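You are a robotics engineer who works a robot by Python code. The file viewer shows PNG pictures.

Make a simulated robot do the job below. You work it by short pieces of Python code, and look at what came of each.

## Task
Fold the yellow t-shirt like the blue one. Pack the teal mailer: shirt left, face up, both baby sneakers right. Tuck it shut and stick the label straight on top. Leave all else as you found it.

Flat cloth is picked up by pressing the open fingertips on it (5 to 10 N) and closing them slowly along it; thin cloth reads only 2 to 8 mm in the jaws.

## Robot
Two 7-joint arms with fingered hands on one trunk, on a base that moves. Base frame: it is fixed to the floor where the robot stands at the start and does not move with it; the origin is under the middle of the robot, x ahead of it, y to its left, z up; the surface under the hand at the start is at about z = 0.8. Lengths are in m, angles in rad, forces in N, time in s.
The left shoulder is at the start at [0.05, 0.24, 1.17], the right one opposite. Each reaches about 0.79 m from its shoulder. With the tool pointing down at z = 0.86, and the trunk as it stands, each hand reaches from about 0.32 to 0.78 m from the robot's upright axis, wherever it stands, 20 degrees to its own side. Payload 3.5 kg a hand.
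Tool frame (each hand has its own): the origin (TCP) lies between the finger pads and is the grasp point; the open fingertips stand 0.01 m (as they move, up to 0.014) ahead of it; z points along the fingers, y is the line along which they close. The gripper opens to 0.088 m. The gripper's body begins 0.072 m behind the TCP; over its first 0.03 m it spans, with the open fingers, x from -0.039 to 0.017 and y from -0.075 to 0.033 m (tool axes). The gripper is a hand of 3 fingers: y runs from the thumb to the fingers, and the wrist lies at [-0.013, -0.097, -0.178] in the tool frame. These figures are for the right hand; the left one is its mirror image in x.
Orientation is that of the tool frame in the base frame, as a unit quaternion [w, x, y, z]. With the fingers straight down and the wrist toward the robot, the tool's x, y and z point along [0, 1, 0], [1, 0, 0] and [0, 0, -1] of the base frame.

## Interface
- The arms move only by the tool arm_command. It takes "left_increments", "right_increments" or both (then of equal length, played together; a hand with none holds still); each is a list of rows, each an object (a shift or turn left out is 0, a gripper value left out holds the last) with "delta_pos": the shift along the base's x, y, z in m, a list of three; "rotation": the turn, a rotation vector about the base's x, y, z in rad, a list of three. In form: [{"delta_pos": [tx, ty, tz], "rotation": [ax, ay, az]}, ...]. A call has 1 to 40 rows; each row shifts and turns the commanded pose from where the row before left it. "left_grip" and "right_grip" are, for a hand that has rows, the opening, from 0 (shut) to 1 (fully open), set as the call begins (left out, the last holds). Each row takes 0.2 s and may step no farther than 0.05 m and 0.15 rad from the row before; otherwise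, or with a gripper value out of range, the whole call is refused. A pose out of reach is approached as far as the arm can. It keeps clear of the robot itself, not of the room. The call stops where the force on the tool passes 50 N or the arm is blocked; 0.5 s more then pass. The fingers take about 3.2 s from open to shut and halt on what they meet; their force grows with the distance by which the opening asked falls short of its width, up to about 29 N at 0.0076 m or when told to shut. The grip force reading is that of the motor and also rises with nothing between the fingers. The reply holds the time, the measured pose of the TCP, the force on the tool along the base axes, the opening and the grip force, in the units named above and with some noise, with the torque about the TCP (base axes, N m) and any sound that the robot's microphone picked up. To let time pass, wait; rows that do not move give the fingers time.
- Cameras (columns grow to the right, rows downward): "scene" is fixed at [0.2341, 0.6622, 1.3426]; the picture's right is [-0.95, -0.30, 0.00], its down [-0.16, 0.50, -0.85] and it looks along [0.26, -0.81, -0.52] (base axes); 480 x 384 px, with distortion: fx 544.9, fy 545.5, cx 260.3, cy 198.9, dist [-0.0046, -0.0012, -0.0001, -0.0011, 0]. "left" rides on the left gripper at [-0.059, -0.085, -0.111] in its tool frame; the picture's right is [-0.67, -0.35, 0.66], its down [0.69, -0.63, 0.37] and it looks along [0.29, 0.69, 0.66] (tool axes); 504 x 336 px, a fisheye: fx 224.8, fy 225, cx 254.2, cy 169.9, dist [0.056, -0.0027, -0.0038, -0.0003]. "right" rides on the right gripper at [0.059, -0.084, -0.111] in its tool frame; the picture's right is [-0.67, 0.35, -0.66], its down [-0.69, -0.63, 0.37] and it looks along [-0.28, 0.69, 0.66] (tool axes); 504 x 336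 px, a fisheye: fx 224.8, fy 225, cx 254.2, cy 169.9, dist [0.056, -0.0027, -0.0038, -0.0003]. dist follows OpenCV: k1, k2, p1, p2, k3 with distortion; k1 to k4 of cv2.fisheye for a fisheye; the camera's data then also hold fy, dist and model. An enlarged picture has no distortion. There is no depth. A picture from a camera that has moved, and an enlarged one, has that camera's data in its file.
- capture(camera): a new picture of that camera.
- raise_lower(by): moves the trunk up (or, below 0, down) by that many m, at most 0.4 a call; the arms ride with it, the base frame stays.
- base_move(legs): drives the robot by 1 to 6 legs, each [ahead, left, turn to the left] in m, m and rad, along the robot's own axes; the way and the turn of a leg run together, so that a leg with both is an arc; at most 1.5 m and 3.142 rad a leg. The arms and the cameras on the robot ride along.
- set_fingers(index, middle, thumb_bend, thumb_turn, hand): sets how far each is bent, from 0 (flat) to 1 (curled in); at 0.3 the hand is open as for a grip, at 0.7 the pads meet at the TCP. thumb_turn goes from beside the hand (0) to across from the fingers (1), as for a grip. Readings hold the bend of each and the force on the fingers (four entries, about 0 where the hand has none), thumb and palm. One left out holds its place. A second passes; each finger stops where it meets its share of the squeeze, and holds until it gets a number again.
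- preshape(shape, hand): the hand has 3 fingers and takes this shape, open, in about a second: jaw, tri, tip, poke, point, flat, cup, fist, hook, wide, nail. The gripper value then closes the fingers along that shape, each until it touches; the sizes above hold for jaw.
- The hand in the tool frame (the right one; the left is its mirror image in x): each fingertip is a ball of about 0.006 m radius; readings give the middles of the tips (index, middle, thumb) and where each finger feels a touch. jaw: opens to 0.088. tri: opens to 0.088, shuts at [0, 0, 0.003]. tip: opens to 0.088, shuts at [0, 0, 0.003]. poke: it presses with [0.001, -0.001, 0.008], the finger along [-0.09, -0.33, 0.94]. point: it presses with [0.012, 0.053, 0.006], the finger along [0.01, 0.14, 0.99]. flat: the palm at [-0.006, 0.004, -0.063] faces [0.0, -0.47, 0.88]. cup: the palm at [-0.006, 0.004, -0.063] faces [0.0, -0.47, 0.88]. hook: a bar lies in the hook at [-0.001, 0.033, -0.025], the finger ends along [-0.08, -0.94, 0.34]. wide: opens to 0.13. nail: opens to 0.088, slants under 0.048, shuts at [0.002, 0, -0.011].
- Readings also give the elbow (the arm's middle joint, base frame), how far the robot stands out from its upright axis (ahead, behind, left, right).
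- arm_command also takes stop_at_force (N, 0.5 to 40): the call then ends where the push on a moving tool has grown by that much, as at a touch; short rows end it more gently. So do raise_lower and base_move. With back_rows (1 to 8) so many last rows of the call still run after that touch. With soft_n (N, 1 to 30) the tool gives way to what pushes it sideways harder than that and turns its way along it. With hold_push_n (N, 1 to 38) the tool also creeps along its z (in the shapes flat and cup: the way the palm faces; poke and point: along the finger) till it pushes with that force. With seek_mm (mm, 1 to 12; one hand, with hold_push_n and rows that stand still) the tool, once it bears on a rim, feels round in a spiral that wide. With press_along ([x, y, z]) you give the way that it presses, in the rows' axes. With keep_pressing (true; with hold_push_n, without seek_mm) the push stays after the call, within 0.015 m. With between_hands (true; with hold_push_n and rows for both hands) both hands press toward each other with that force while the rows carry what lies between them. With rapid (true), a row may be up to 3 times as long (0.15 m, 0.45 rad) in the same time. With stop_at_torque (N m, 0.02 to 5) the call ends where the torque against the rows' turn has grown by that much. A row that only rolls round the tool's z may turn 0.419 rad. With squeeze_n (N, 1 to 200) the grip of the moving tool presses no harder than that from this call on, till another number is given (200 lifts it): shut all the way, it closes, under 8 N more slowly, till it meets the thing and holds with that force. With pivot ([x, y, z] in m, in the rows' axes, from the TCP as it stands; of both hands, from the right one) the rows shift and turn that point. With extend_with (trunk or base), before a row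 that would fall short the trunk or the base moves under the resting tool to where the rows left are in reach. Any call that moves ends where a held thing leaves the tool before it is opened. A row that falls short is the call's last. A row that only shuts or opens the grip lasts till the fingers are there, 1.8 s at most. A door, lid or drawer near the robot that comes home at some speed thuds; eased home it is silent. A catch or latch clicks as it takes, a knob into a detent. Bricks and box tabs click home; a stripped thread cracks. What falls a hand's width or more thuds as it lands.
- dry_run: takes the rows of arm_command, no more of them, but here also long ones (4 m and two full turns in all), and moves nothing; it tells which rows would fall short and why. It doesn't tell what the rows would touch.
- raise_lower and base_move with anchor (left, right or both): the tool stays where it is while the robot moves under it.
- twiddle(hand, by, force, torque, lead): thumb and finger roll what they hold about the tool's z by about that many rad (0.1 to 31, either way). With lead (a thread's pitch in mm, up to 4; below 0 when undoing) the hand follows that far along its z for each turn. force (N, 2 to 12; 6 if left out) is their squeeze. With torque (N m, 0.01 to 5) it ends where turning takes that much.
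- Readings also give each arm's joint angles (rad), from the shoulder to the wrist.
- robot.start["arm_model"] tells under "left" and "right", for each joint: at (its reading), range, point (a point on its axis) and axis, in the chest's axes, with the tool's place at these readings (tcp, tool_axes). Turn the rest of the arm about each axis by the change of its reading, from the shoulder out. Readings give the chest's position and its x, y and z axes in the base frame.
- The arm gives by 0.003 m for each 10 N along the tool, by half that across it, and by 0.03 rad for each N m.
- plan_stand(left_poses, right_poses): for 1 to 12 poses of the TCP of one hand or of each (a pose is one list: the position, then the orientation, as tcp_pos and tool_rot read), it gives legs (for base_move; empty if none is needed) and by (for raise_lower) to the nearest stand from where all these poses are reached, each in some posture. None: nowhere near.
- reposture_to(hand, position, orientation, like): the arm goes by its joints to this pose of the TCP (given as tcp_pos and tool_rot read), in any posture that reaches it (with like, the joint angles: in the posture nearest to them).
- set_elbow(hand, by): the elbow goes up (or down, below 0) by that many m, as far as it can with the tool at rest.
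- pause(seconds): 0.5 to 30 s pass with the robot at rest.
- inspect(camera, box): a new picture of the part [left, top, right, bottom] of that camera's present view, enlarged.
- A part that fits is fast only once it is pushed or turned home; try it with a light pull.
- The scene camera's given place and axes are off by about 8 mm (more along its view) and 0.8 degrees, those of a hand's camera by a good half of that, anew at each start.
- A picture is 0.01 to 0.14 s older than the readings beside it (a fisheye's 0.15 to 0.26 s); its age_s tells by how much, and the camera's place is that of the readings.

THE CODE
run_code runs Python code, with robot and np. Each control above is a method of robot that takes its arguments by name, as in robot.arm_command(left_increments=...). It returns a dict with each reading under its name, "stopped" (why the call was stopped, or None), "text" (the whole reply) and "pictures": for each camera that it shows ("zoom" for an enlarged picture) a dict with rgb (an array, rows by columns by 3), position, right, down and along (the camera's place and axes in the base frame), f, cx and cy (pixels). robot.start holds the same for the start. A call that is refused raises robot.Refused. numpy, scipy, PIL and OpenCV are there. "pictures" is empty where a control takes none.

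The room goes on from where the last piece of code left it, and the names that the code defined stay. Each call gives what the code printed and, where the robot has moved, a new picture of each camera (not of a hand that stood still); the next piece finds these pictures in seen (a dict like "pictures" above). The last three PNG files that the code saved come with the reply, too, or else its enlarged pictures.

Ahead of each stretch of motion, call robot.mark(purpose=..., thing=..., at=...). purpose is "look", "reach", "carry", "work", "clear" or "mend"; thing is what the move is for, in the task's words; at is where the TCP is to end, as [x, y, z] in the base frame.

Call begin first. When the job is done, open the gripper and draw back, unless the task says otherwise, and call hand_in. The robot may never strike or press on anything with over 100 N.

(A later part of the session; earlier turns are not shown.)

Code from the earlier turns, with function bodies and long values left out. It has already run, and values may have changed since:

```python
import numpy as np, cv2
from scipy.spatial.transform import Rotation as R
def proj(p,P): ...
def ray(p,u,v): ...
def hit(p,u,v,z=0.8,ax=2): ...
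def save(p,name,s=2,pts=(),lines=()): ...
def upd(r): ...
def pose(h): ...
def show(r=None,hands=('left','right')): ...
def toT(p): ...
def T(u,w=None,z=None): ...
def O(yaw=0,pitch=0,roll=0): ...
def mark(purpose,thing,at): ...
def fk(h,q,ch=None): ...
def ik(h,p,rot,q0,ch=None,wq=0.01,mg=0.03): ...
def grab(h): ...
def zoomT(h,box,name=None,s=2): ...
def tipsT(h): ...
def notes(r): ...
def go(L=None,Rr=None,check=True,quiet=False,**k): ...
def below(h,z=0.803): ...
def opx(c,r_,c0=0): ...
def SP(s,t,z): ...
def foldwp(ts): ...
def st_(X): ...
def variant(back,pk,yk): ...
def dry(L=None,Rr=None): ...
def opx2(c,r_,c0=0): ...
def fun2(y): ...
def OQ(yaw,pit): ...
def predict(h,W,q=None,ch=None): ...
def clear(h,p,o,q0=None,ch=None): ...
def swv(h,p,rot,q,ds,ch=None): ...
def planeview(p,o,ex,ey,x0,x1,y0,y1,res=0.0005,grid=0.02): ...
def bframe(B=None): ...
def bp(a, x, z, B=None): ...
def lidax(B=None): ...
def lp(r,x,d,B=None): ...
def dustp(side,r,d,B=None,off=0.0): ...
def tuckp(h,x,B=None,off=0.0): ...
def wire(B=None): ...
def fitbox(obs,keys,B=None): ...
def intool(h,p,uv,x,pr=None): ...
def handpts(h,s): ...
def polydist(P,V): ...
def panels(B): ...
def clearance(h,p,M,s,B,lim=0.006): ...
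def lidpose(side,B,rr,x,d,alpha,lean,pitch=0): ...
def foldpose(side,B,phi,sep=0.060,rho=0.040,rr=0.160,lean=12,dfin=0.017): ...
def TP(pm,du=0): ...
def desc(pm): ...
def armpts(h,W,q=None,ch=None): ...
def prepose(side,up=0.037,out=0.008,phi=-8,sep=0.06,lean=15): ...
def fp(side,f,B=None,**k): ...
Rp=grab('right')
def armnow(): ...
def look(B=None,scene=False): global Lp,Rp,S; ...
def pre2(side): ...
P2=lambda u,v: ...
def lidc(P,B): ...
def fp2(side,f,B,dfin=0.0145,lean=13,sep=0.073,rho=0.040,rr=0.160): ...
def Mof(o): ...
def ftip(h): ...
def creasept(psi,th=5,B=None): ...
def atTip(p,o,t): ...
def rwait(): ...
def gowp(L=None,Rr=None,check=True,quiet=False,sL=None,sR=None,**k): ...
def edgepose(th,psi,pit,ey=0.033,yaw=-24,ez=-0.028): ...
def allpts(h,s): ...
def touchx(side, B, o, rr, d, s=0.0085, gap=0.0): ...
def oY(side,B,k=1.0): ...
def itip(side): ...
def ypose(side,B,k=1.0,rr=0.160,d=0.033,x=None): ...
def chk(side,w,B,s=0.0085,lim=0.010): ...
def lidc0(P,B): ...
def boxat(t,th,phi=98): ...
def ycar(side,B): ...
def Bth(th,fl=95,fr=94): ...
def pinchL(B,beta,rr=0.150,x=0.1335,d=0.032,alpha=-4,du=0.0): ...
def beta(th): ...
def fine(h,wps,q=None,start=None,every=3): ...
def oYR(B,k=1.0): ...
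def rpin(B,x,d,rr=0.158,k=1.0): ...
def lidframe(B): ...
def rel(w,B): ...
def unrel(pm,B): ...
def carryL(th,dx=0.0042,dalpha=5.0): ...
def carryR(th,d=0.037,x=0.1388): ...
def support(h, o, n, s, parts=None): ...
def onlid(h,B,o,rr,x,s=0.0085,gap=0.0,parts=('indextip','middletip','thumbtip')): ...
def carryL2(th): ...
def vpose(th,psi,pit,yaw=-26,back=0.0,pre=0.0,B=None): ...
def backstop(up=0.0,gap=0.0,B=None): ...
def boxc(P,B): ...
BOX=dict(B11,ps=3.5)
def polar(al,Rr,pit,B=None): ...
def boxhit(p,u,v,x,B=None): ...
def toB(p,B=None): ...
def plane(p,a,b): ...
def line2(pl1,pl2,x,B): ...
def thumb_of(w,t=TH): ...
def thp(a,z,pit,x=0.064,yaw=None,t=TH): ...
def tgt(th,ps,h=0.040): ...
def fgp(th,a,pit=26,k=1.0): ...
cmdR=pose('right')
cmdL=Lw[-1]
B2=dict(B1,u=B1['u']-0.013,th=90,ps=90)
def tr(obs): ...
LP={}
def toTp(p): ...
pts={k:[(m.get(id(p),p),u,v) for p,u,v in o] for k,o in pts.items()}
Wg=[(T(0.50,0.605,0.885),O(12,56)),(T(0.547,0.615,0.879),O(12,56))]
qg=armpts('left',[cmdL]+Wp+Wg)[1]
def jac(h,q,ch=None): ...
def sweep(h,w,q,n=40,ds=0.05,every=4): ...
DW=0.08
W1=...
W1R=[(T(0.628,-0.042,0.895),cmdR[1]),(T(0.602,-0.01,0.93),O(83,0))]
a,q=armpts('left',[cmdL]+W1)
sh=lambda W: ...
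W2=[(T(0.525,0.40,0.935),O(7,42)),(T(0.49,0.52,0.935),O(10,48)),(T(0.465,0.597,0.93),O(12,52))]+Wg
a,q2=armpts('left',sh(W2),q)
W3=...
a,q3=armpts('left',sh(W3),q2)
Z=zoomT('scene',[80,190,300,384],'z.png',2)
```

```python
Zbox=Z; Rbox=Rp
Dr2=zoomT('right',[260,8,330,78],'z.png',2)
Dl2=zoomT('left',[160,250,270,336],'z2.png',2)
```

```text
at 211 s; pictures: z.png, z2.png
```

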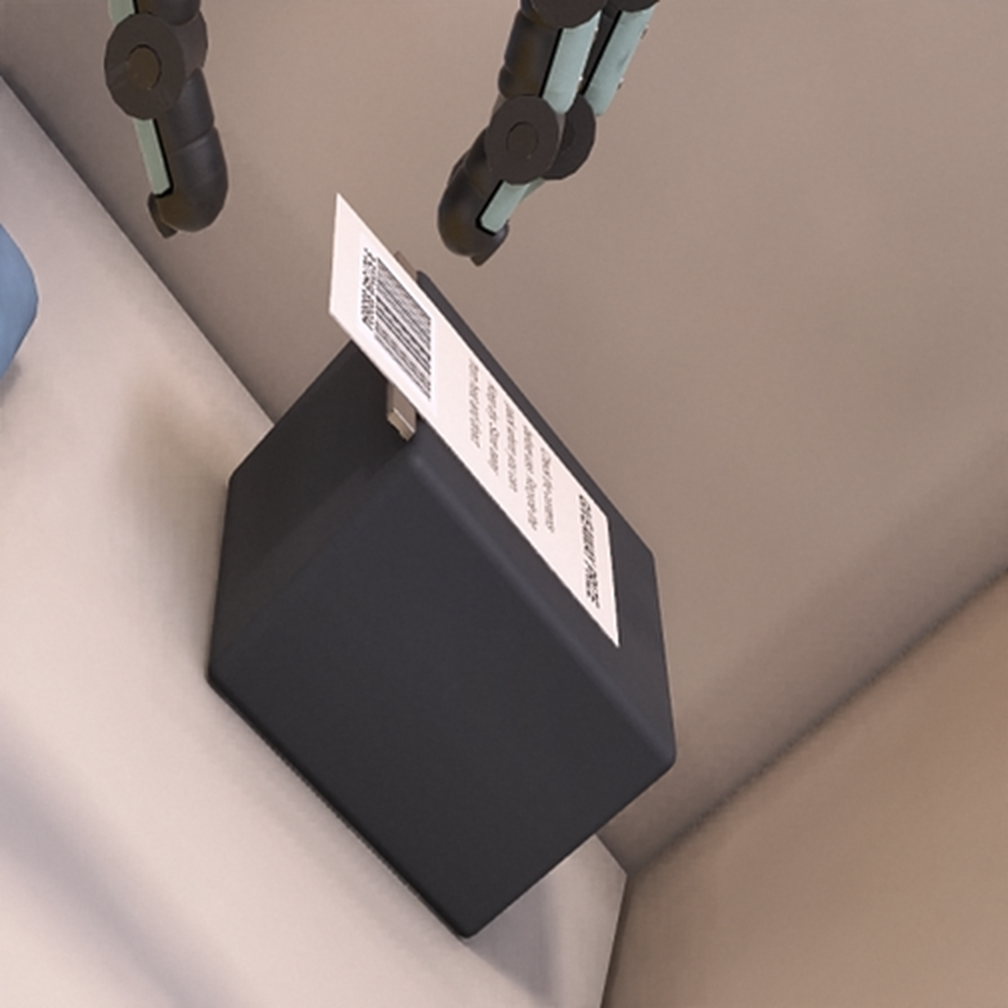

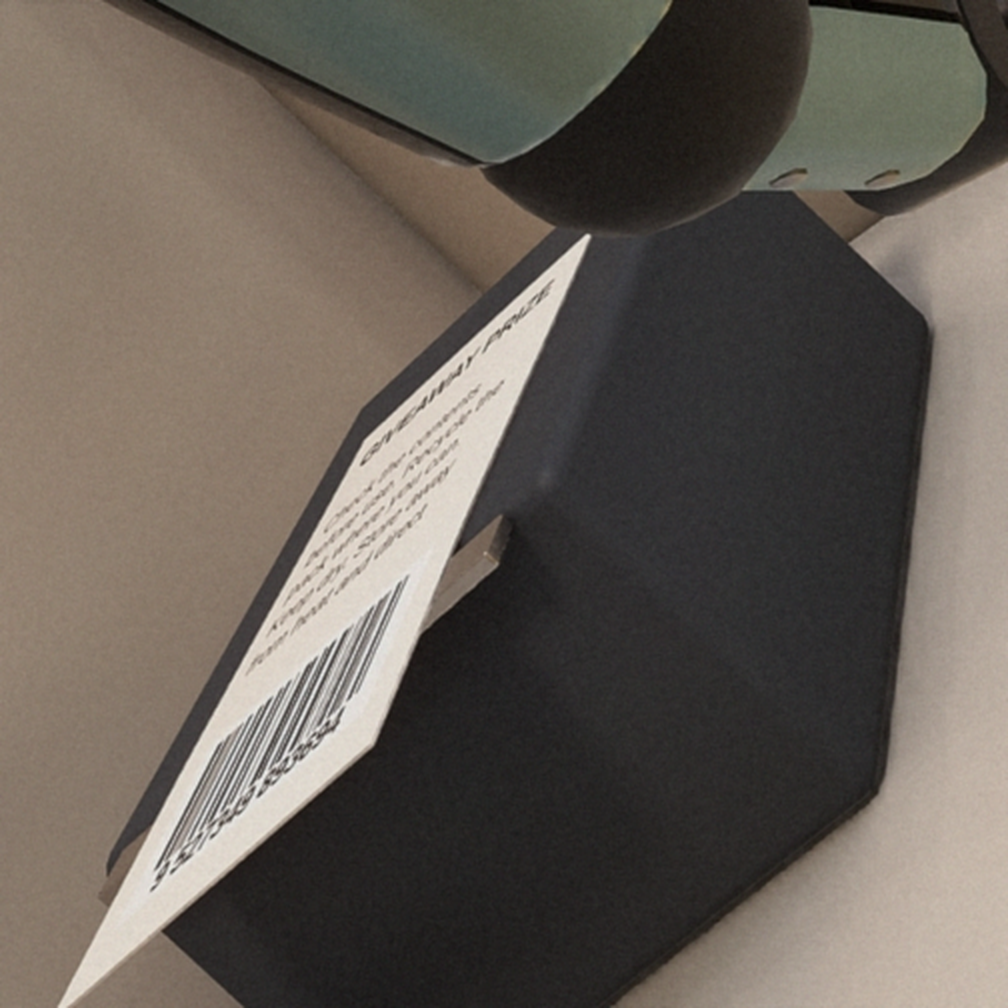

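```python
pts2={'NL':[(Dr2,338,193),(Dl2,57,1010)],'NR':[(Dr2,329,313),(Dl2,372,743)],'FR':[(Dr2,618,645),(Dl2,588,234)],'FL':[(Dr2,606,517),(Dl2,364,440)],'bFR':[(Dr2,208,685),(Dl2,880,790)],'bar':[(Dr2,405,435),(Dl2,499,563)]}
for k,o in pts2.items():
    a,e=tr(o); b,e2=tr(o+pts[k]); print(k,a.round(4),e,b.round(4),e2); LP[k]=b
for z in (0.874,0.877,0.880):
    c={k:hit(Dl2,*P2(*pts2[k][1][1:]),z) for k in('NL','NR','FR','FL')}
    print(z,{k:v[:2].round(4) for k,v in c.items()},'W',np.linalg.norm(c['NL']-c['NR']).round(4),np.linalg.norm(c['FL']-c['FR']).round(4),'L',np.linalg.norm(c['NR']-c['FR']).round(4),np.linalg.norm(c['NL']-c['FL']).round(4),'yaw',np.degrees(np.arctan2(*(c['FR']-c['NR'])[[1,0]])).round(1),np.degrees(np.arctan2(*(c['NL']-c['NR'])[[1,0]])).round(1)-90)
bc={'BL':[(Zbox,104,605),(Rbox,485,348)],'FL':[(Zbox,817,606),(Rbox,207,84)]}
for k,o in bc.items(): print(k,*tr(o))
for k,(u,v) in {'BL':(104,605),'FL':(817,606),'BR':(300,59),'FR':(805,60)}.items(): print(k,hit(Zbox,*P2(u,v),0.868).round(4))
```

```text
NL [0.5263 0.6645 0.8747] [0.4 0.4] [0.5235 0.6521 0.8777] [2.9 1.7 2.1 1.8 3.3]
NR [0.5429 0.5913 0.8738] [0.3 0.3] [0.5398 0.5796 0.877 ] [2.8 2.8 1.1 2.4 3.7]
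FR [0.6546 0.6175 0.8751] [0. 0.] [0.652  0.6079 0.8767] [1.2 4.3 1.7 2.8 4.1 1. ]
FL [0.6382 0.691  0.8752] [0.2 0.2] [0.6368 0.681  0.8765] [0.7 4.4 2.4 6.5 0.3]
bFR [0.582  0.5798 0.7973] [0.4 0.4] [0.5797 0.5738 0.8001] [1.9 1.7 2.1 2.4 4.4 0.8 1.4]
bar [0.5755 0.5935 0.8692] [0.9 0.9] [0.5749 0.5831 0.8718] [0.9 5.2 2.5 1.2 2.1]
0.874 {'NL': array([0.5279, 0.6689]), 'NR': array([0.5431, 0.5916]), 'FR': array([0.6577, 0.6211]), 'FL': array([0.6421, 0.6971])} W 0.0787 0.0776 L 0.1184 0.1176 yaw 14.4 11.099999999999994
0.877 {'NL': array([0.5235, 0.657 ]), 'NR': array([0.5382, 0.5825]), 'FR': array([0.6489, 0.6109]), 'FL': array([0.6338, 0.6842])} W 0.076 0.0749 L 0.1142 0.1136 yaw 14.4 11.099999999999994
0.88 {'NL': array([0.5192, 0.6452]), 'NR': array([0.5334, 0.5733]), 'FR': array([0.6401, 0.6007]), 'FL': array([0.6255, 0.6714])} W 0.0732 0.0722 L 0.1101 0.1095 yaw 14.4 11.099999999999994
BL [0.61283619 0.06937203 0.87090699] [0.5 0.5]
FL [0.40868039 0.08420858 0.87105959] [1. 1.]
BL [0.6144 0.0663 0.868 ]
FL [0.4075 0.0807 0.868 ]
BR [ 0.5925 -0.2327  0.868 ]
FR [ 0.3862 -0.2175  0.868 ]
at 211 s; pictures: none, as the robot has not moved
```

```python
mark('reach','label',pose('left')[0])
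r=upd(robot.base_move(legs=[[0.0,-0.08,0.0]],anchor='left')); show(); notes(r)
armnow()
```

```text
t 213.1 stopped None base [-0.0269, 0.1208, 0.362] trunk [-0.25, 0.205]
  left T [0.525  0.4026 0.9342] yaw/pitch/roll [ 6.9 41.5 -0.2] F [-0.1 -1.2 -0.1] w 0.037 gf 0.0 ff [0.0, 0.0, 0.1, 0.0, 0.1, 0.0] elbT [0.252 0.604 1.183]
  right T [ 0.6009 -0.0863  0.9314] yaw/pitch/roll [82.8 -0.2  0.1] F [ 1.2 -1.4  0.3] w 0.0381 gf 0.1 ff [0.0, 0.0, 0.0, 0.1, 0.0, 0.0] elbT [ 0.324 -0.261  1.078]
NOTES ['stops so far: 1']
left q [ 1.306  1.333 -1.855  2.236  0.103 -1.621  2.658] elbow/fore/wrist [0.253 0.603 1.184] [0.294 0.545 1.119] [0.332 0.392 1.006]
right q [ 1.079  0.742 -0.586  1.107  2.131 -1.719 -0.546] elbow/fore/wrist [ 0.325 -0.262  1.078] [ 0.42  -0.252  1.079] [ 0.599 -0.185  1.112]
at 213 s; pictures: scene, right, left
```

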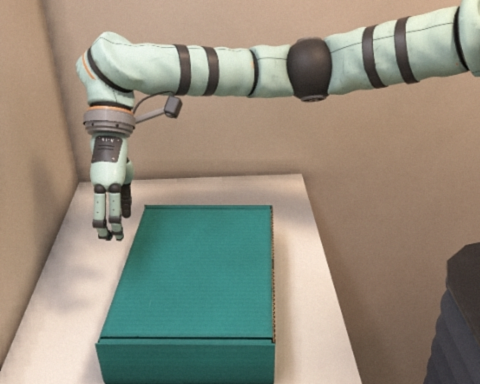

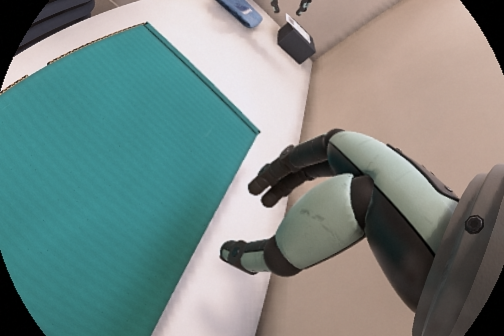

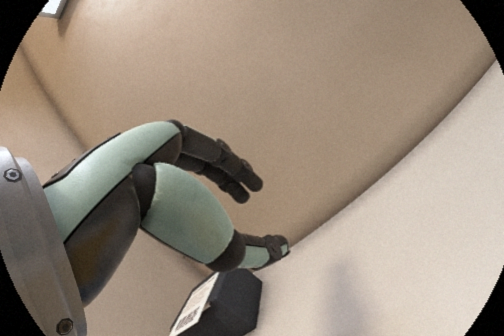

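```python
YL=12.5; dl=np.array([np.cos(np.radians(YL)),np.sin(np.radians(YL)),0]); LE=np.array([0.5325,0.620,0.8765])
def lab(s,dz=0.0,pit=56,dx=0.0): return (T(LE+s*dl+np.array([-dl[1],dl[0],0])*dx+np.array([0,0,dz])),O(YL,pit))
W2=[(T(0.495,0.51,0.917),O(10,49)),(T(0.484,0.59,0.892),O(12,55)),lab(-0.036,0.005)]
print(armpts('left',W2+[lab(0.016,0.002)]))
mark('reach','label',W2[-1][0])
r=go(W2,None,step=0.035)
armnow()
Lp=grab('left'); Rp=grab('right')
save(Lp,'l.png',2,pts=list(tipsT('left'))+[LP[k] for k in('NL','NR','FR','FL')])
Dr3=zoomT('right',[262,0,332,70],'z.png',2)
Dl3=zoomT('left',[220,150,360,290],'z2.png',2)
```

```text
(array([[ 0.199,  0.633,  1.188,  0.601,  0.488,  2.124, -0.263, -1.59 ,  0.009,  0.   ],
       [ 0.135,  0.652,  1.142,  0.64 ,  0.56 ,  1.888, -0.598, -1.414,  0.061,  0.001],
       [ 0.126,  0.65 ,  1.121,  0.647,  0.581,  1.758, -0.702, -1.304,  0.017,  0.   ],
       [ 0.153,  0.64 ,  1.103,  0.644,  0.592,  1.573, -0.744, -1.157,  0.007,  0.   ]]), array([ 0.49632366,  1.37679508, -1.15587337,  1.57344779, -0.74425011, -1.15743638,  2.95334882]))
t 215.3 stopped None base [-0.0269, 0.1208, 0.362] trunk [-0.25, 0.205]
  left T [0.4973 0.6129 0.8807] yaw/pitch/roll [12.5 55.8 -0.1] F [ 0.6 -1.7  0. ] w 0.0371 gf 0.2 ff [0.1, 0.0, 0.0, 0.0, 0.0, 0.0] elbT [0.134 0.651 1.13 ]
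  right T [ 0.6008 -0.0855  0.9315] yaw/pitch/roll [82.8 -0.2  0.1] F [ 0.4 -0.4  1.2] w 0.0381 gf 0.2 ff [0.0, 0.0, 0.0, 0.1, 0.0, 0.0] elbT [ 0.324 -0.26   1.078]
NOTES ["left joints allow a turn about the tool's z of: [2.094, -4.363]", 'stops so far: 1']
left q [ 0.459  1.491 -1.258  1.773 -0.66  -1.356  3.011] elbow/fore/wrist [0.134 0.651 1.13 ] [0.191 0.647 1.053] [0.296 0.581 0.903]
right q [ 1.079  0.74  -0.586  1.103  2.129 -1.719 -0.55 ] elbow/fore/wrist [ 0.325 -0.261  1.078] [ 0.42  -0.251  1.079] [ 0.599 -0.184  1.112]
at 215 s; pictures: scene, left, l.png, z.png, z2.png
```

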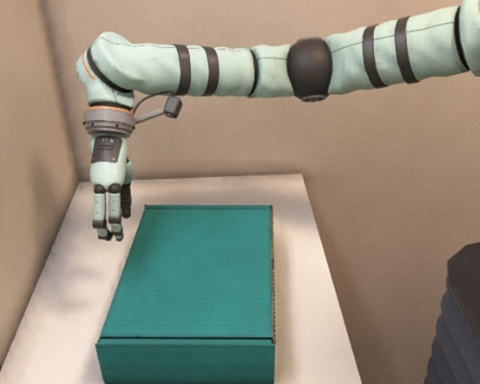

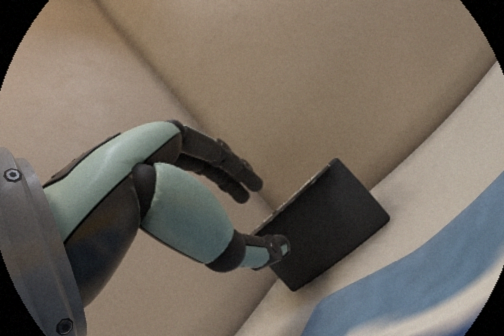

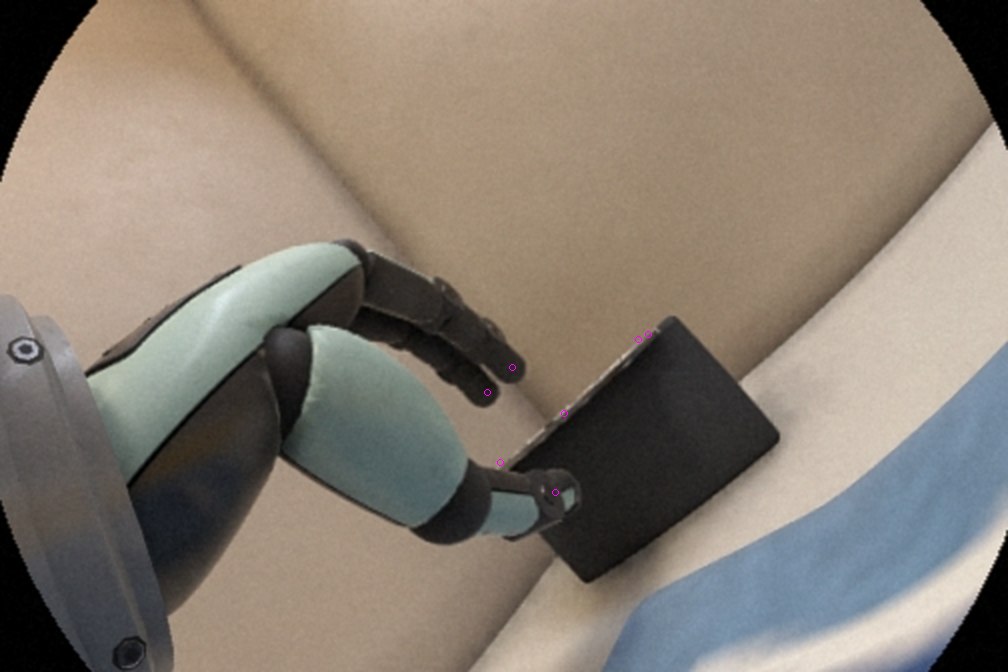

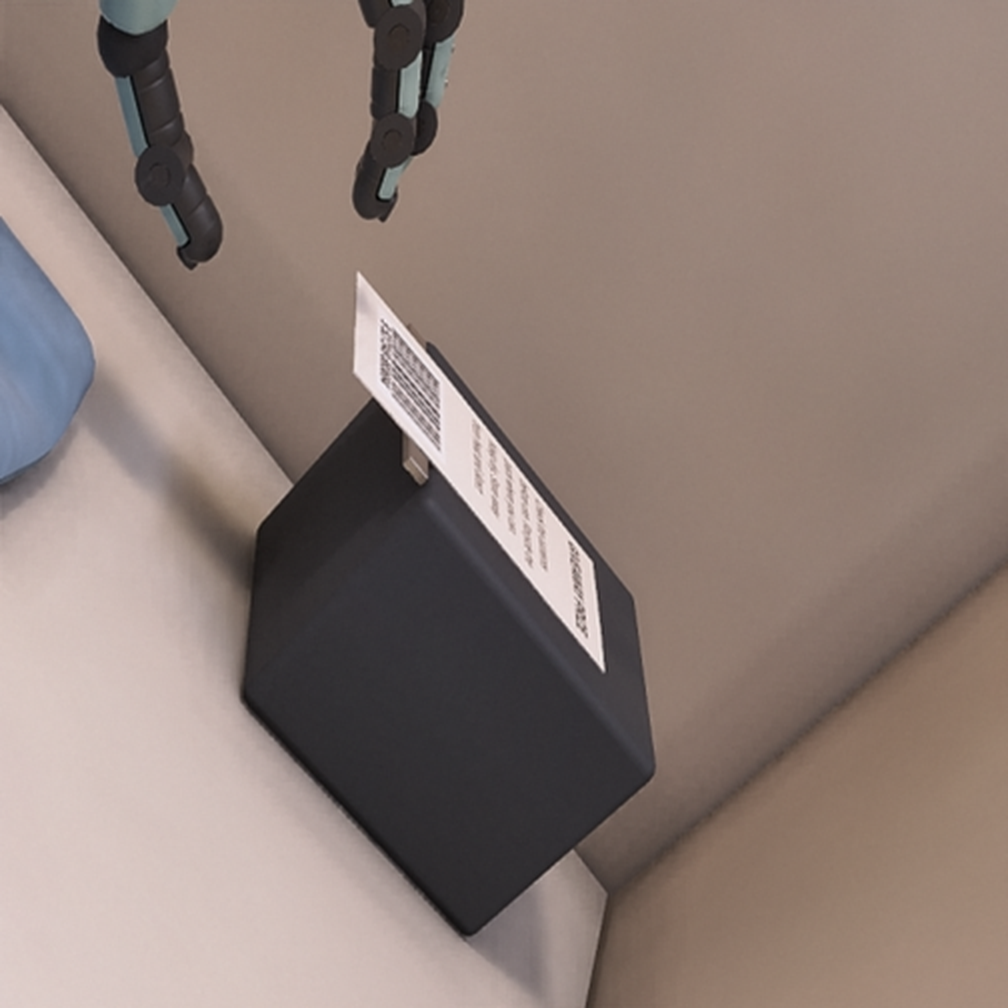

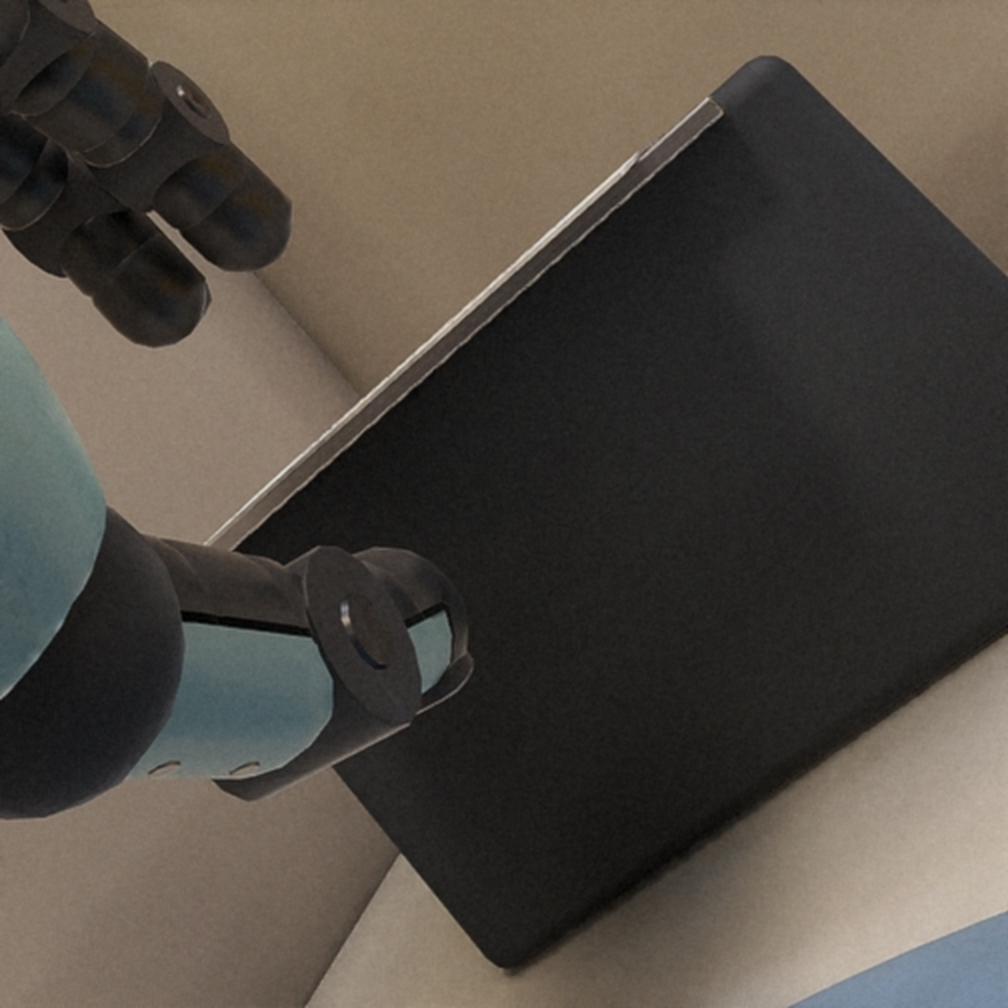

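```python
print('cam',Dl3['position'])
for u,v in [(635,155),(400,368),(208,542)]:
    d=ray(Dl3,*P2(u,v)); print(d.round(4), 'z at 0.14:',(Dl3['position'][2]+0.14*d[2]).round(4))
print('NR',*tr([(Dl3,638,153),(Dl2,372,743),(Dr3,354,371),(Dr2,329,313)]))
print('NR left only',*tr([(Dl3,638,153),(Dl2,372,743)]))
print('bar',*tr([(Dl3,722,113),(Dl2,499,563)]))
print('bFL',hit(Dl3,*P2(506,970),0.801), 'bFR',hit(Lp,*P2(780,438),0.801))
for t in tipsT('left'): print(t.round(4),(proj(Dr3,t)*2).round(0))
```

```text
cam [0.38148417 0.52943944 0.87430214]
[0.9477 0.3189 0.0106] z at 0.14: 0.8758
[0.8558 0.5172 0.0095] z at 0.14: 0.8756
[0.7507 0.6606 0.0082] z at 0.14: 0.8755
NR [0.54174583 0.58405182 0.87569525] [1.1 2.4 0.8 1.1]
NR left only [0.53817385 0.58199372 0.87654231] [0.6 0.6]
bar [0.5664817  0.57949262 0.87304647] [0.1 0.1]
bFL [0.55347921 0.68881118 0.801     ] bFR [0.58156831 0.57397402 0.801     ]
[0.5131 0.611  0.899 ] [366. 181.]
[0.5118 0.6252 0.8994] [371. 168.]
[0.4851 0.6106 0.8597] [195. 220.]
at 215 s; pictures: none, as the robot has not moved
```

```python
LE=np.array([0.531,0.6186,0.876])
wg=lab(0.0150,0.0018)
mark('reach','label',wg[0])
r=go([wg],None,step=0.018,left_grip=0.28)
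print([t.round(4) for t in tipsT('left')])
Dl4=zoomT('left',[220,160,330,270],'z2.png',2)
Dr4=zoomT('right',[270,8,315,53],'z.png',2)
```

```text
t 216.6 stopped None base [-0.0269, 0.1208, 0.362] trunk [-0.25, 0.205]
  left T [0.5455 0.6221 0.8787] yaw/pitch/roll [12.5 56.2  0.1] F [ 0.6 -1.8  0.3] w 0.0229 gf 0.0 ff [0.0, 0.0, 0.1, 0.0, 0.0, 0.1] elbT [0.154 0.643 1.109]
  right T [ 0.6006 -0.0855  0.9316] yaw/pitch/roll [82.8 -0.2  0.1] F [ 1.3 -1.3  0. ] w 0.0381 gf 0.0 ff [0.0, 0.1, 0.0, 0.0, 0.0, 0.1] elbT [ 0.324 -0.26   1.078]
NOTES ["left joints allow a turn about the tool's z of: [2.443, -4.363]", 'stops so far: 1']
[array([0.5559, 0.6198, 0.8893]), array([0.5553, 0.6337, 0.8919]), array([0.5405, 0.6202, 0.8689])]
at 217 s; pictures: scene, left, z2.png, z.png
```

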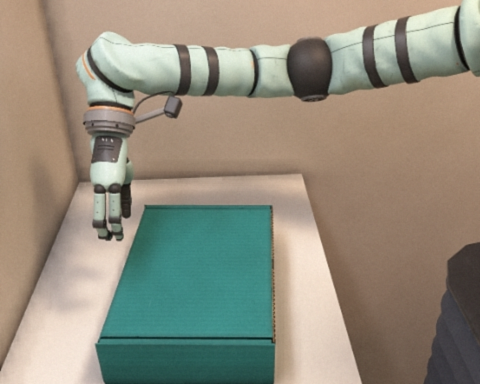

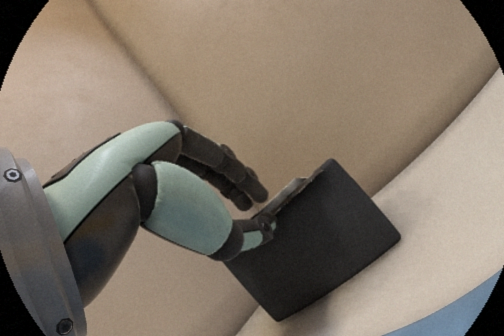

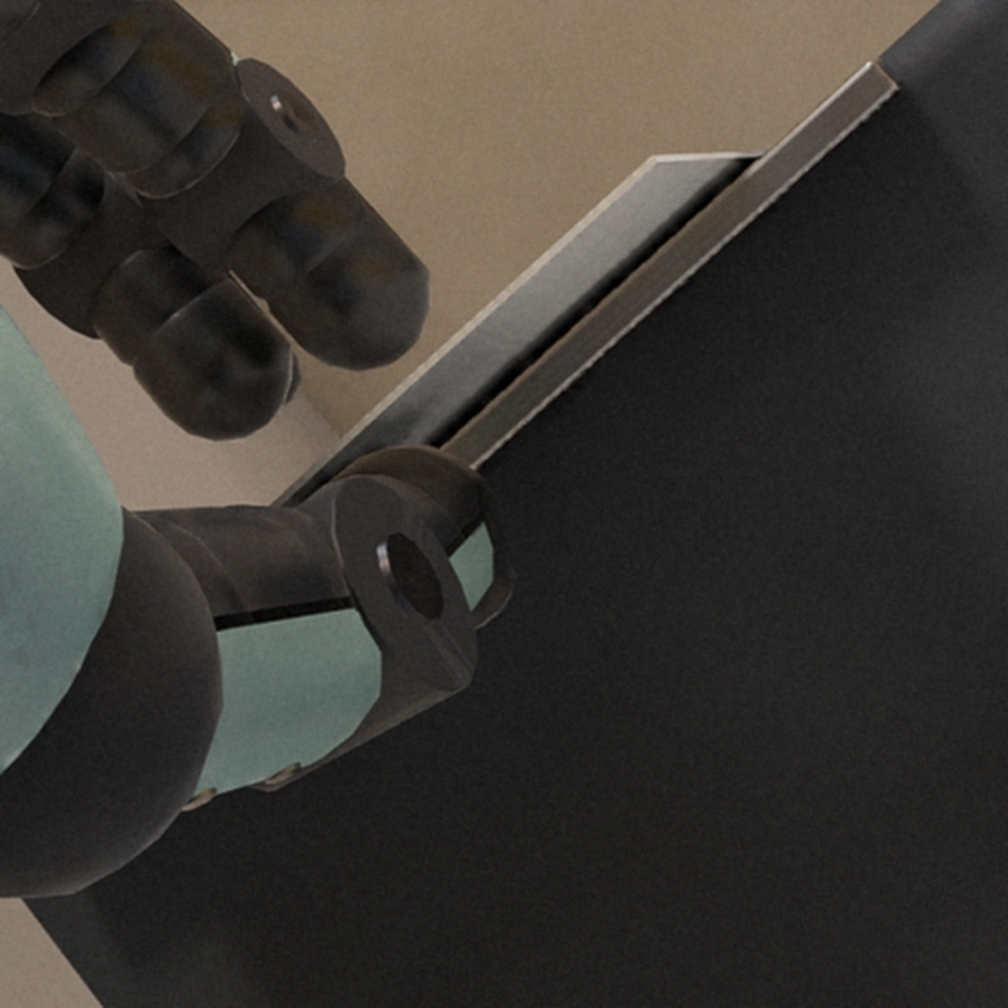

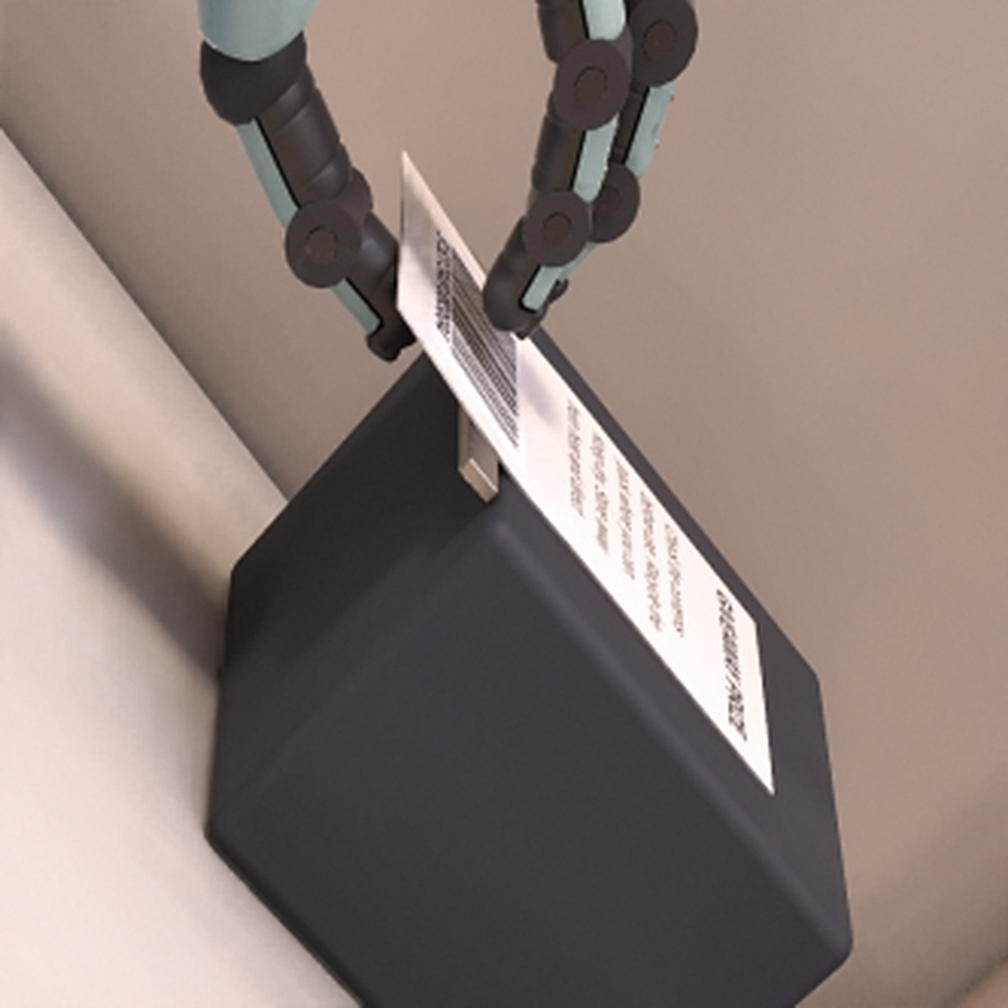

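```python
p0=pose('left'); wg=(p0[0]+T(0.003*dl+np.array([0,0,-0.002])),p0[1])
mark('reach','label',wg[0])
Lw=[(p0[0]+(wg[0]-p0[0])*f,p0[1]) for f in (0.5,1,1,1,1,1,1)]
r=gowp(Lw,None,left_grip=0.0,squeeze_n=8)
print(r.get('left_touch'),r['left_fingertips'])
print([t.round(4) for t in tipsT('left')])
Dl4=zoomT('left',[220,160,330,270],'z2.png',2)
Dr4=zoomT('right',[270,8,315,53],'z.png',2)
```

```text
t 218.5 stopped None base [-0.0269, 0.1209, 0.362] trunk [-0.25, 0.205]
  left T [0.5489 0.6227 0.8773] yaw/pitch/roll [12.5 56.2  0.2] F [ 1.6 -0.6  3.7] w 0.004 gf 8.5 ff [4.8, 3.2, 0.0, 0.1, 3.4, 0.1] elbT [0.153 0.641 1.103]
  right T [ 0.6007 -0.0857  0.9316] yaw/pitch/roll [82.8 -0.2  0.1] F [ 1.2 -0.9  0. ] w 0.0381 gf 0.0 ff [0.1, 0.1, 0.1, 0.1, 0.1, 0.0] elbT [ 0.324 -0.26   1.079]
NOTES ["left joints allow a turn about the tool's z of: [2.443, -4.189]", 'stops so far: 1']
[[-0.0046, 0.0036, 0.0055], [0.0092, 0.0052, 0.0066], [0.0003, -0.0002, -0.0032]] [[-0.0048, 0.0068, 0.0023], [0.0092, 0.0077, 0.0031], [0.0002, -0.0041, 0.0006]]
[array([0.5555, 0.6193, 0.8817]), array([0.5536, 0.6332, 0.882 ]), array([0.5471, 0.6226, 0.8736])]
at 218 s; pictures: scene, left, z2.png, z.png
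```

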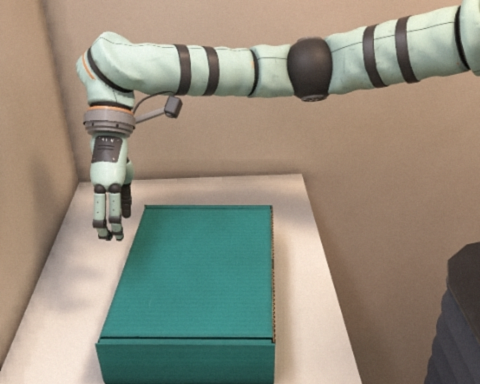

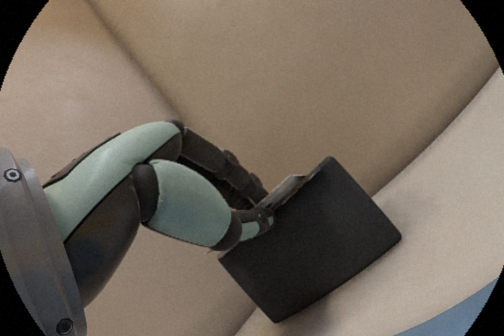

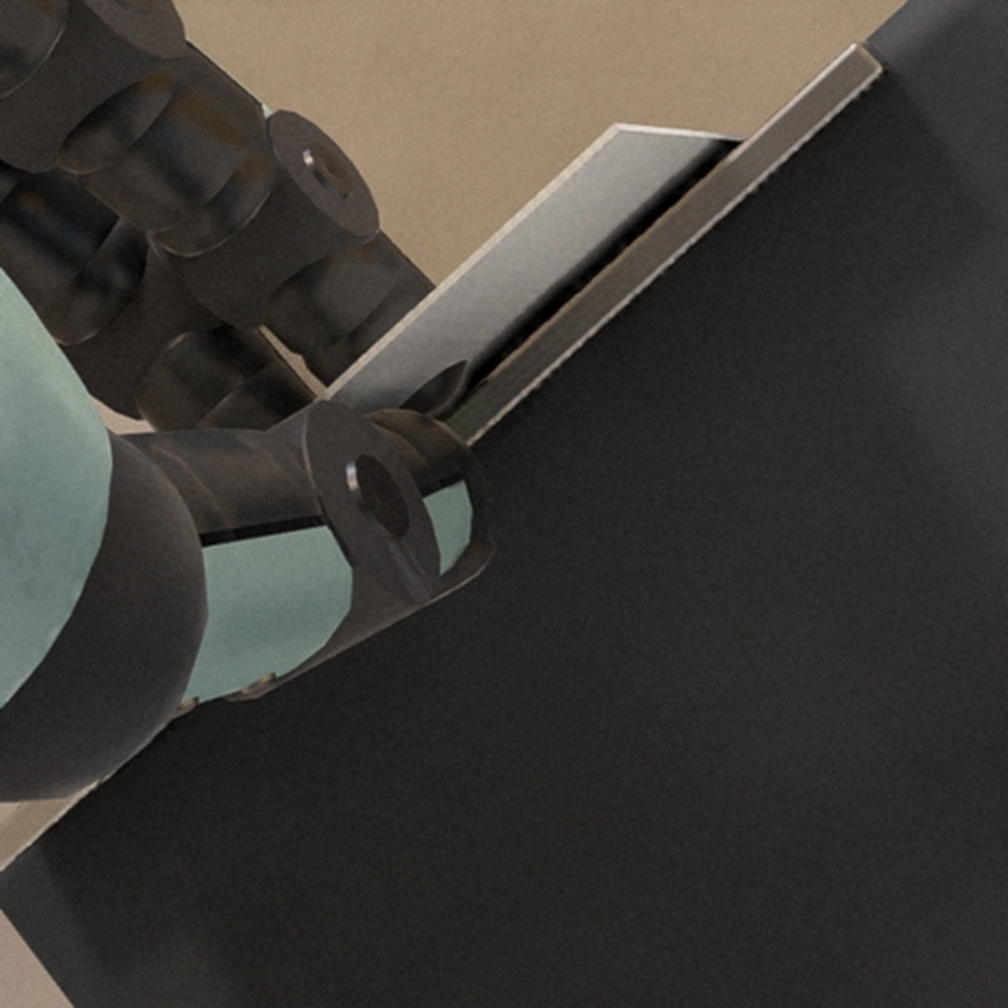

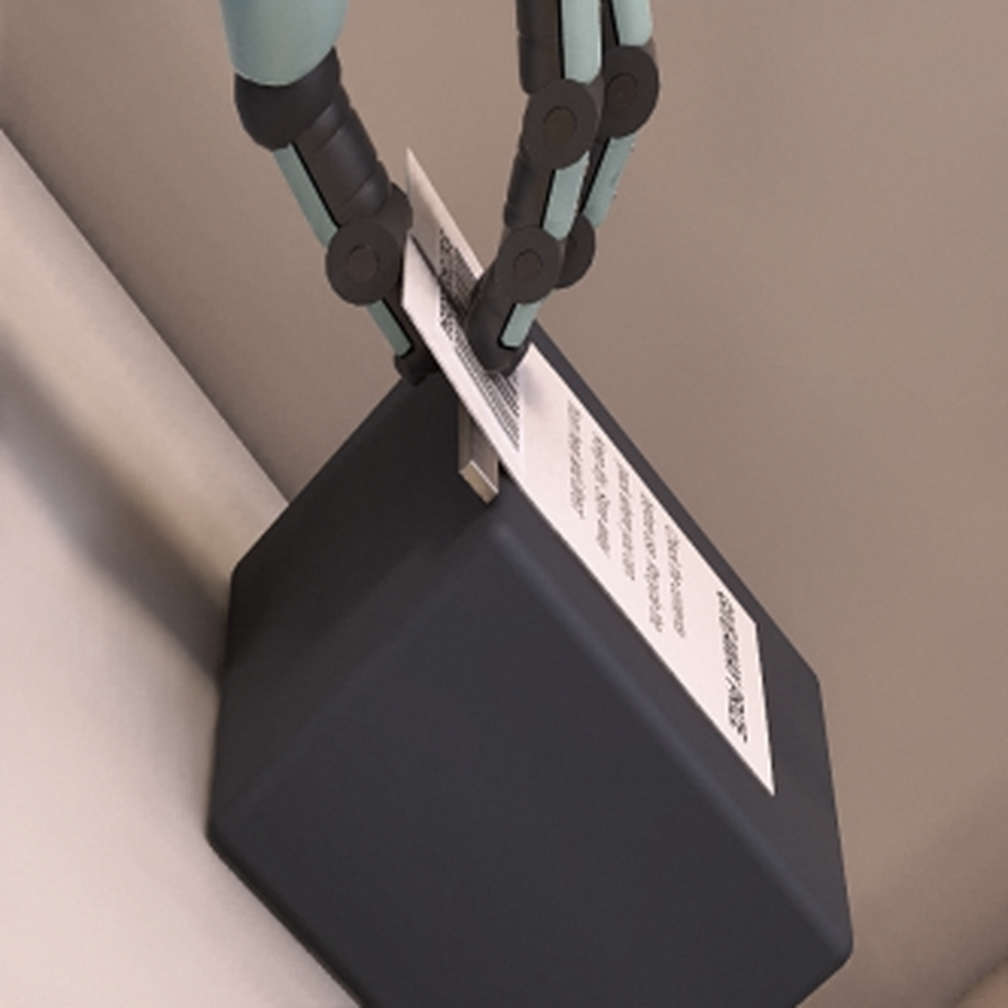

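```python
p0=pose('left')
Lw=[(p0[0]+T(s*dl+np.array([0,0,z])),p0[1]) for s,z in [(0.0005,0.004),(0.0015,0.009),(0.003,0.015),(0.004,0.022),(0.004,0.030)]]
mark('work','label',Lw[-1][0])
r=gowp(Lw,None,stop_at_force=9)
print(r.get('left_touch'),r['left_fingertips'])
print([l for l in r['text'].split('\n') if 'sound' in l or 'heard' in l])
Dl5=zoomT('left',[210,130,400,320],'z2.png',2)
Dr5=zoomT('right',[270,4,320,54],'z.png',2)
```

```text
t 220.1 stopped None base [-0.0269, 0.1208, 0.362] trunk [-0.25, 0.205]
  left T [0.5525 0.623  0.9066] yaw/pitch/roll [12.5 56.2  0.1] F [ 0.9 -1.8 -0.6] w 0.002 gf 8.5 ff [3.3, 1.6, 0.0, 0.0, 4.9, 0.1] elbT [0.149 0.647 1.124]
  right T [ 0.6006 -0.0856  0.9316] yaw/pitch/roll [82.8 -0.2  0.1] F [ 1.3 -0.9  0.3] w 0.0381 gf 0.1 ff [0.0, 0.1, 0.1, 0.1, 0.0, 0.0] elbT [ 0.324 -0.26   1.079]
NOTES ["left joints allow a turn about the tool's z of: [2.269, -4.189]", 'stops so far: 1']
[[-0.0046, 0.0014, 0.0029], [0.0093, 0.0006, 0.0016], [-0.0007, 0.0, 0.0018]] [[-0.007, 0.0051, 0.0027], [0.0077, 0.0049, 0.0027], [-0.0009, -0.0034, 0.0004]]
[]
at 220 s; pictures: scene, left, z2.png, z.png
```

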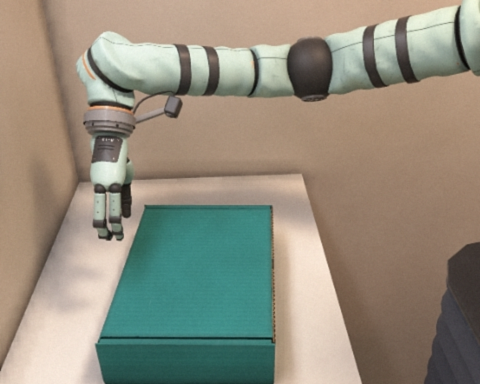

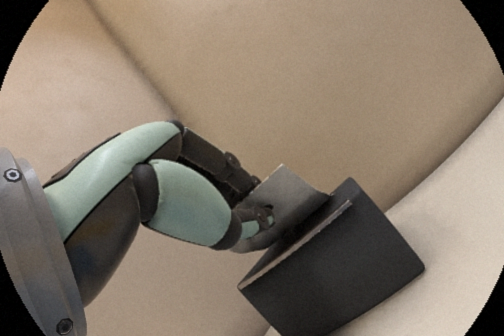

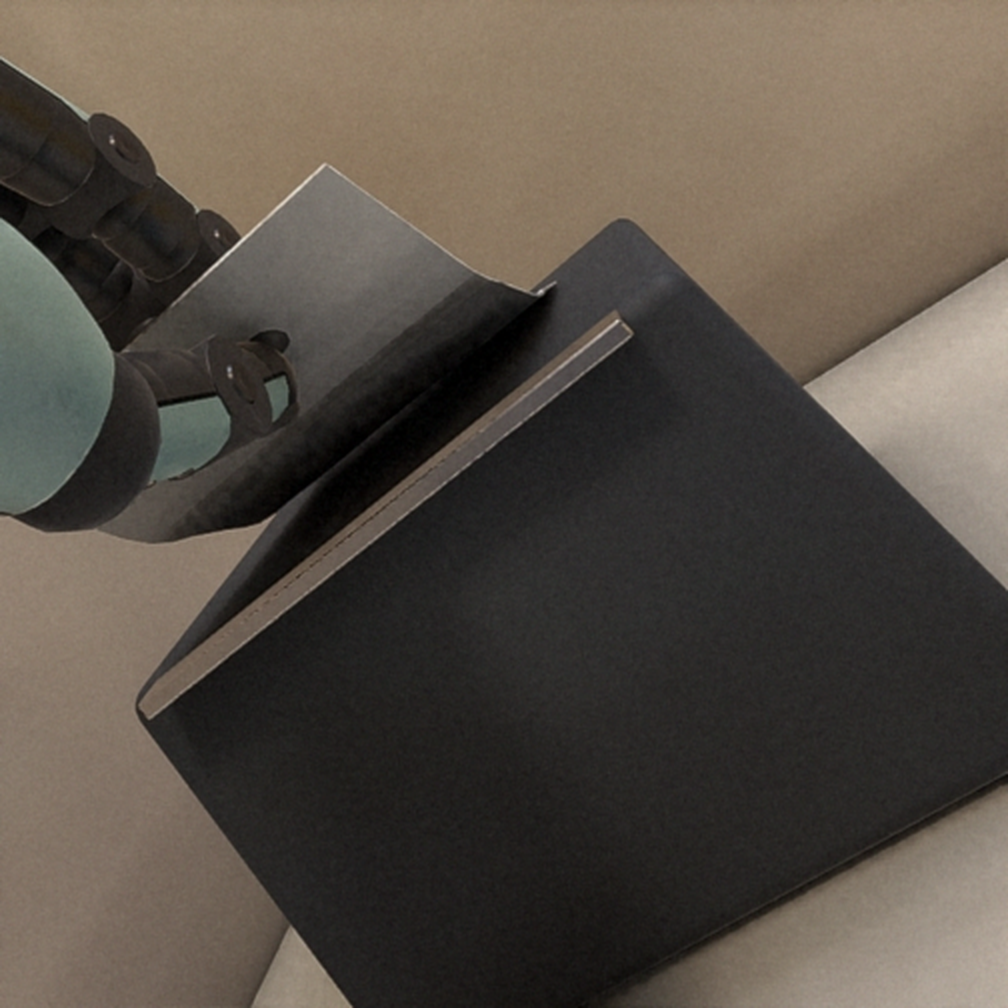

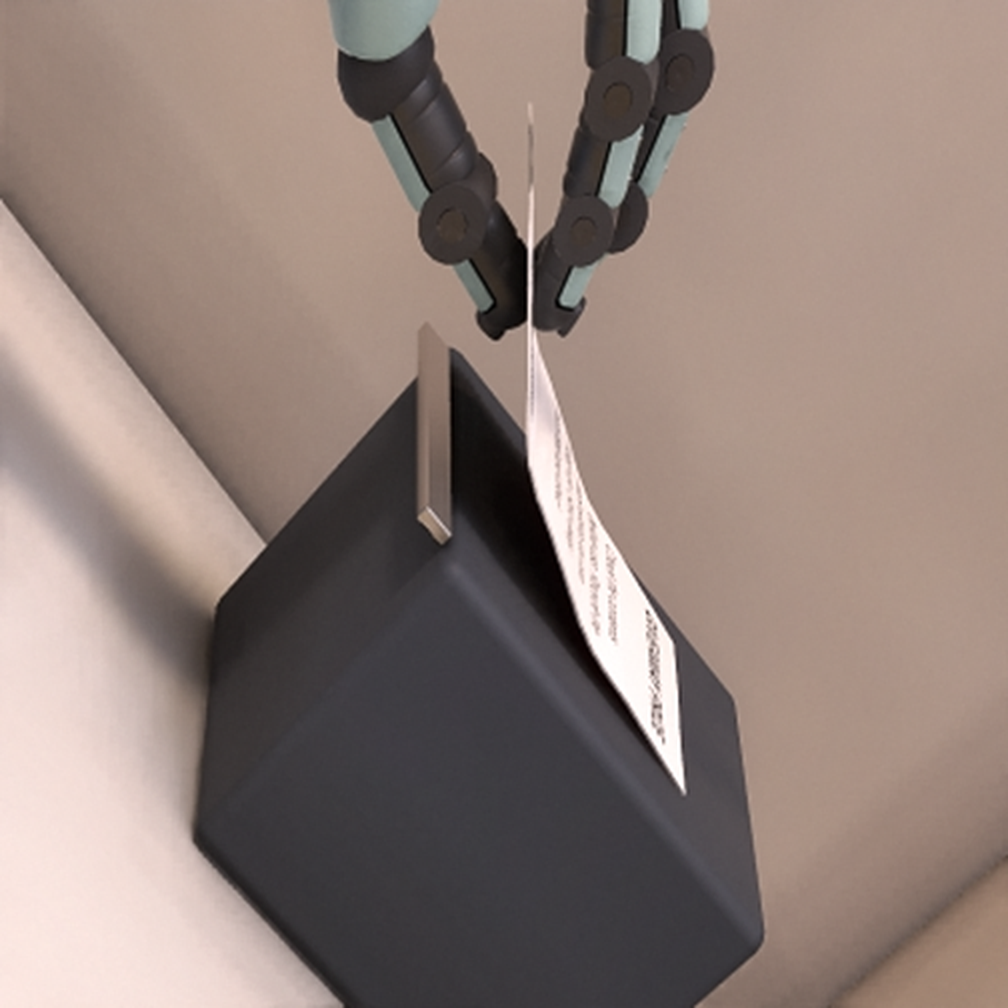

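```python
B3=dict(BOX,u=0.602,w=-0.081,yaw=-4.2,th=90,ps=90,fl=90,fr=90)
hov=(T(bp(0.122,0.0,0.086,B3)),O(-4.2,57))
print(toT(hov[0]))
W3=[(T(0.548,0.617,0.945),O(12.5,57)),(T(0.535,0.54,0.966),O(11,57)),(T(0.54,0.34,0.962),O(5,57)),(T(0.515,0.12,0.962),O(-1,57)),hov]
print(armpts('left',W3))
mark('carry','label',hov[0])
r=go(W3,None,step=0.04)
print(r.get('left_touch'),r['left_fingertips'])
armnow()
Rp=grab('right'); save(Rp,'r.png',2,lines=wire(B3))
Z=zoomT('scene',[100,170,300,330],'z.png',2)
Lp=grab('left'); save(Lp,'l.png',2,lines=wire(B3))
```

```text
[ 0.48032763 -0.07206494  0.957     ]
(array([[ 0.142,  0.651,  1.149,  0.649,  0.586,  1.768, -0.621, -1.148,  0.004,  0.   ],
       [ 0.146,  0.65 ,  1.15 ,  0.623,  0.514,  2.02 , -0.444, -1.297,  0.009,  0.   ],
       [ 0.223,  0.589,  1.049,  0.515,  0.335,  2.149, -0.264, -1.596,  0.013,  0.   ],
       [ 0.285,  0.422,  0.967,  0.329,  0.136,  1.936, -0.246, -1.838,  0.012,  0.   ],
       [ 0.271,  0.243,  0.975,  0.149, -0.045,  1.352, -0.293, -1.853,  0.022,  0.   ]]), array([ 0.96952126, -0.17193461, -1.29256219,  1.35155432, -0.29312448, -1.85333954,  2.09619437]))
t 224.5 stopped None base [-0.0269, 0.1208, 0.362] trunk [-0.25, 0.205]
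  left T [ 0.4802 -0.0729  0.9569] yaw/pitch/roll [-3.8 57.2 -0.1] F [-0.1 -0.9  1.8] w 0.0026 gf 8.0 ff [3.8, 1.6, 0.0, 0.0, 5.3, 0.1] elbT [0.286 0.242 0.989]
  right T [ 0.601  -0.0871  0.9311] yaw/pitch/roll [82.8 -0.1  0.2] F [-0.4 -0.2 -1.1] w 0.0381 gf 0.1 ff [0.0, 0.0, 0.0, 0.0, 0.0, 0.0] elbT [ 0.324 -0.26   1.078]
NOTES ["left joints allow a turn about the tool's z of: [1.92, -0.175]", 'stops so far: 1']
[[-0.005, 0.0013, 0.0016], [0.0088, 0.0003, 0.0021], [-0.0002, 0.0002, 0.0022]] [[-0.005, 0.0043, 0.0019], [0.0077, 0.0049, 0.0027], [-0.0004, -0.0047, 0.0016]]
left q [ 1.051 -0.154 -1.36   1.367 -0.15  -1.965  2.201] elbow/fore/wrist [0.286 0.239 0.989] [0.297 0.146 0.971] [ 0.277 -0.047  0.973]
right q [ 1.08   0.742 -0.586  1.108  2.129 -1.719 -0.545] elbow/fore/wrist [ 0.325 -0.264  1.077] [ 0.42  -0.254  1.078] [ 0.599 -0.186  1.112]
at 224 s; pictures: scene, left, r.png, z.png, l.png
```

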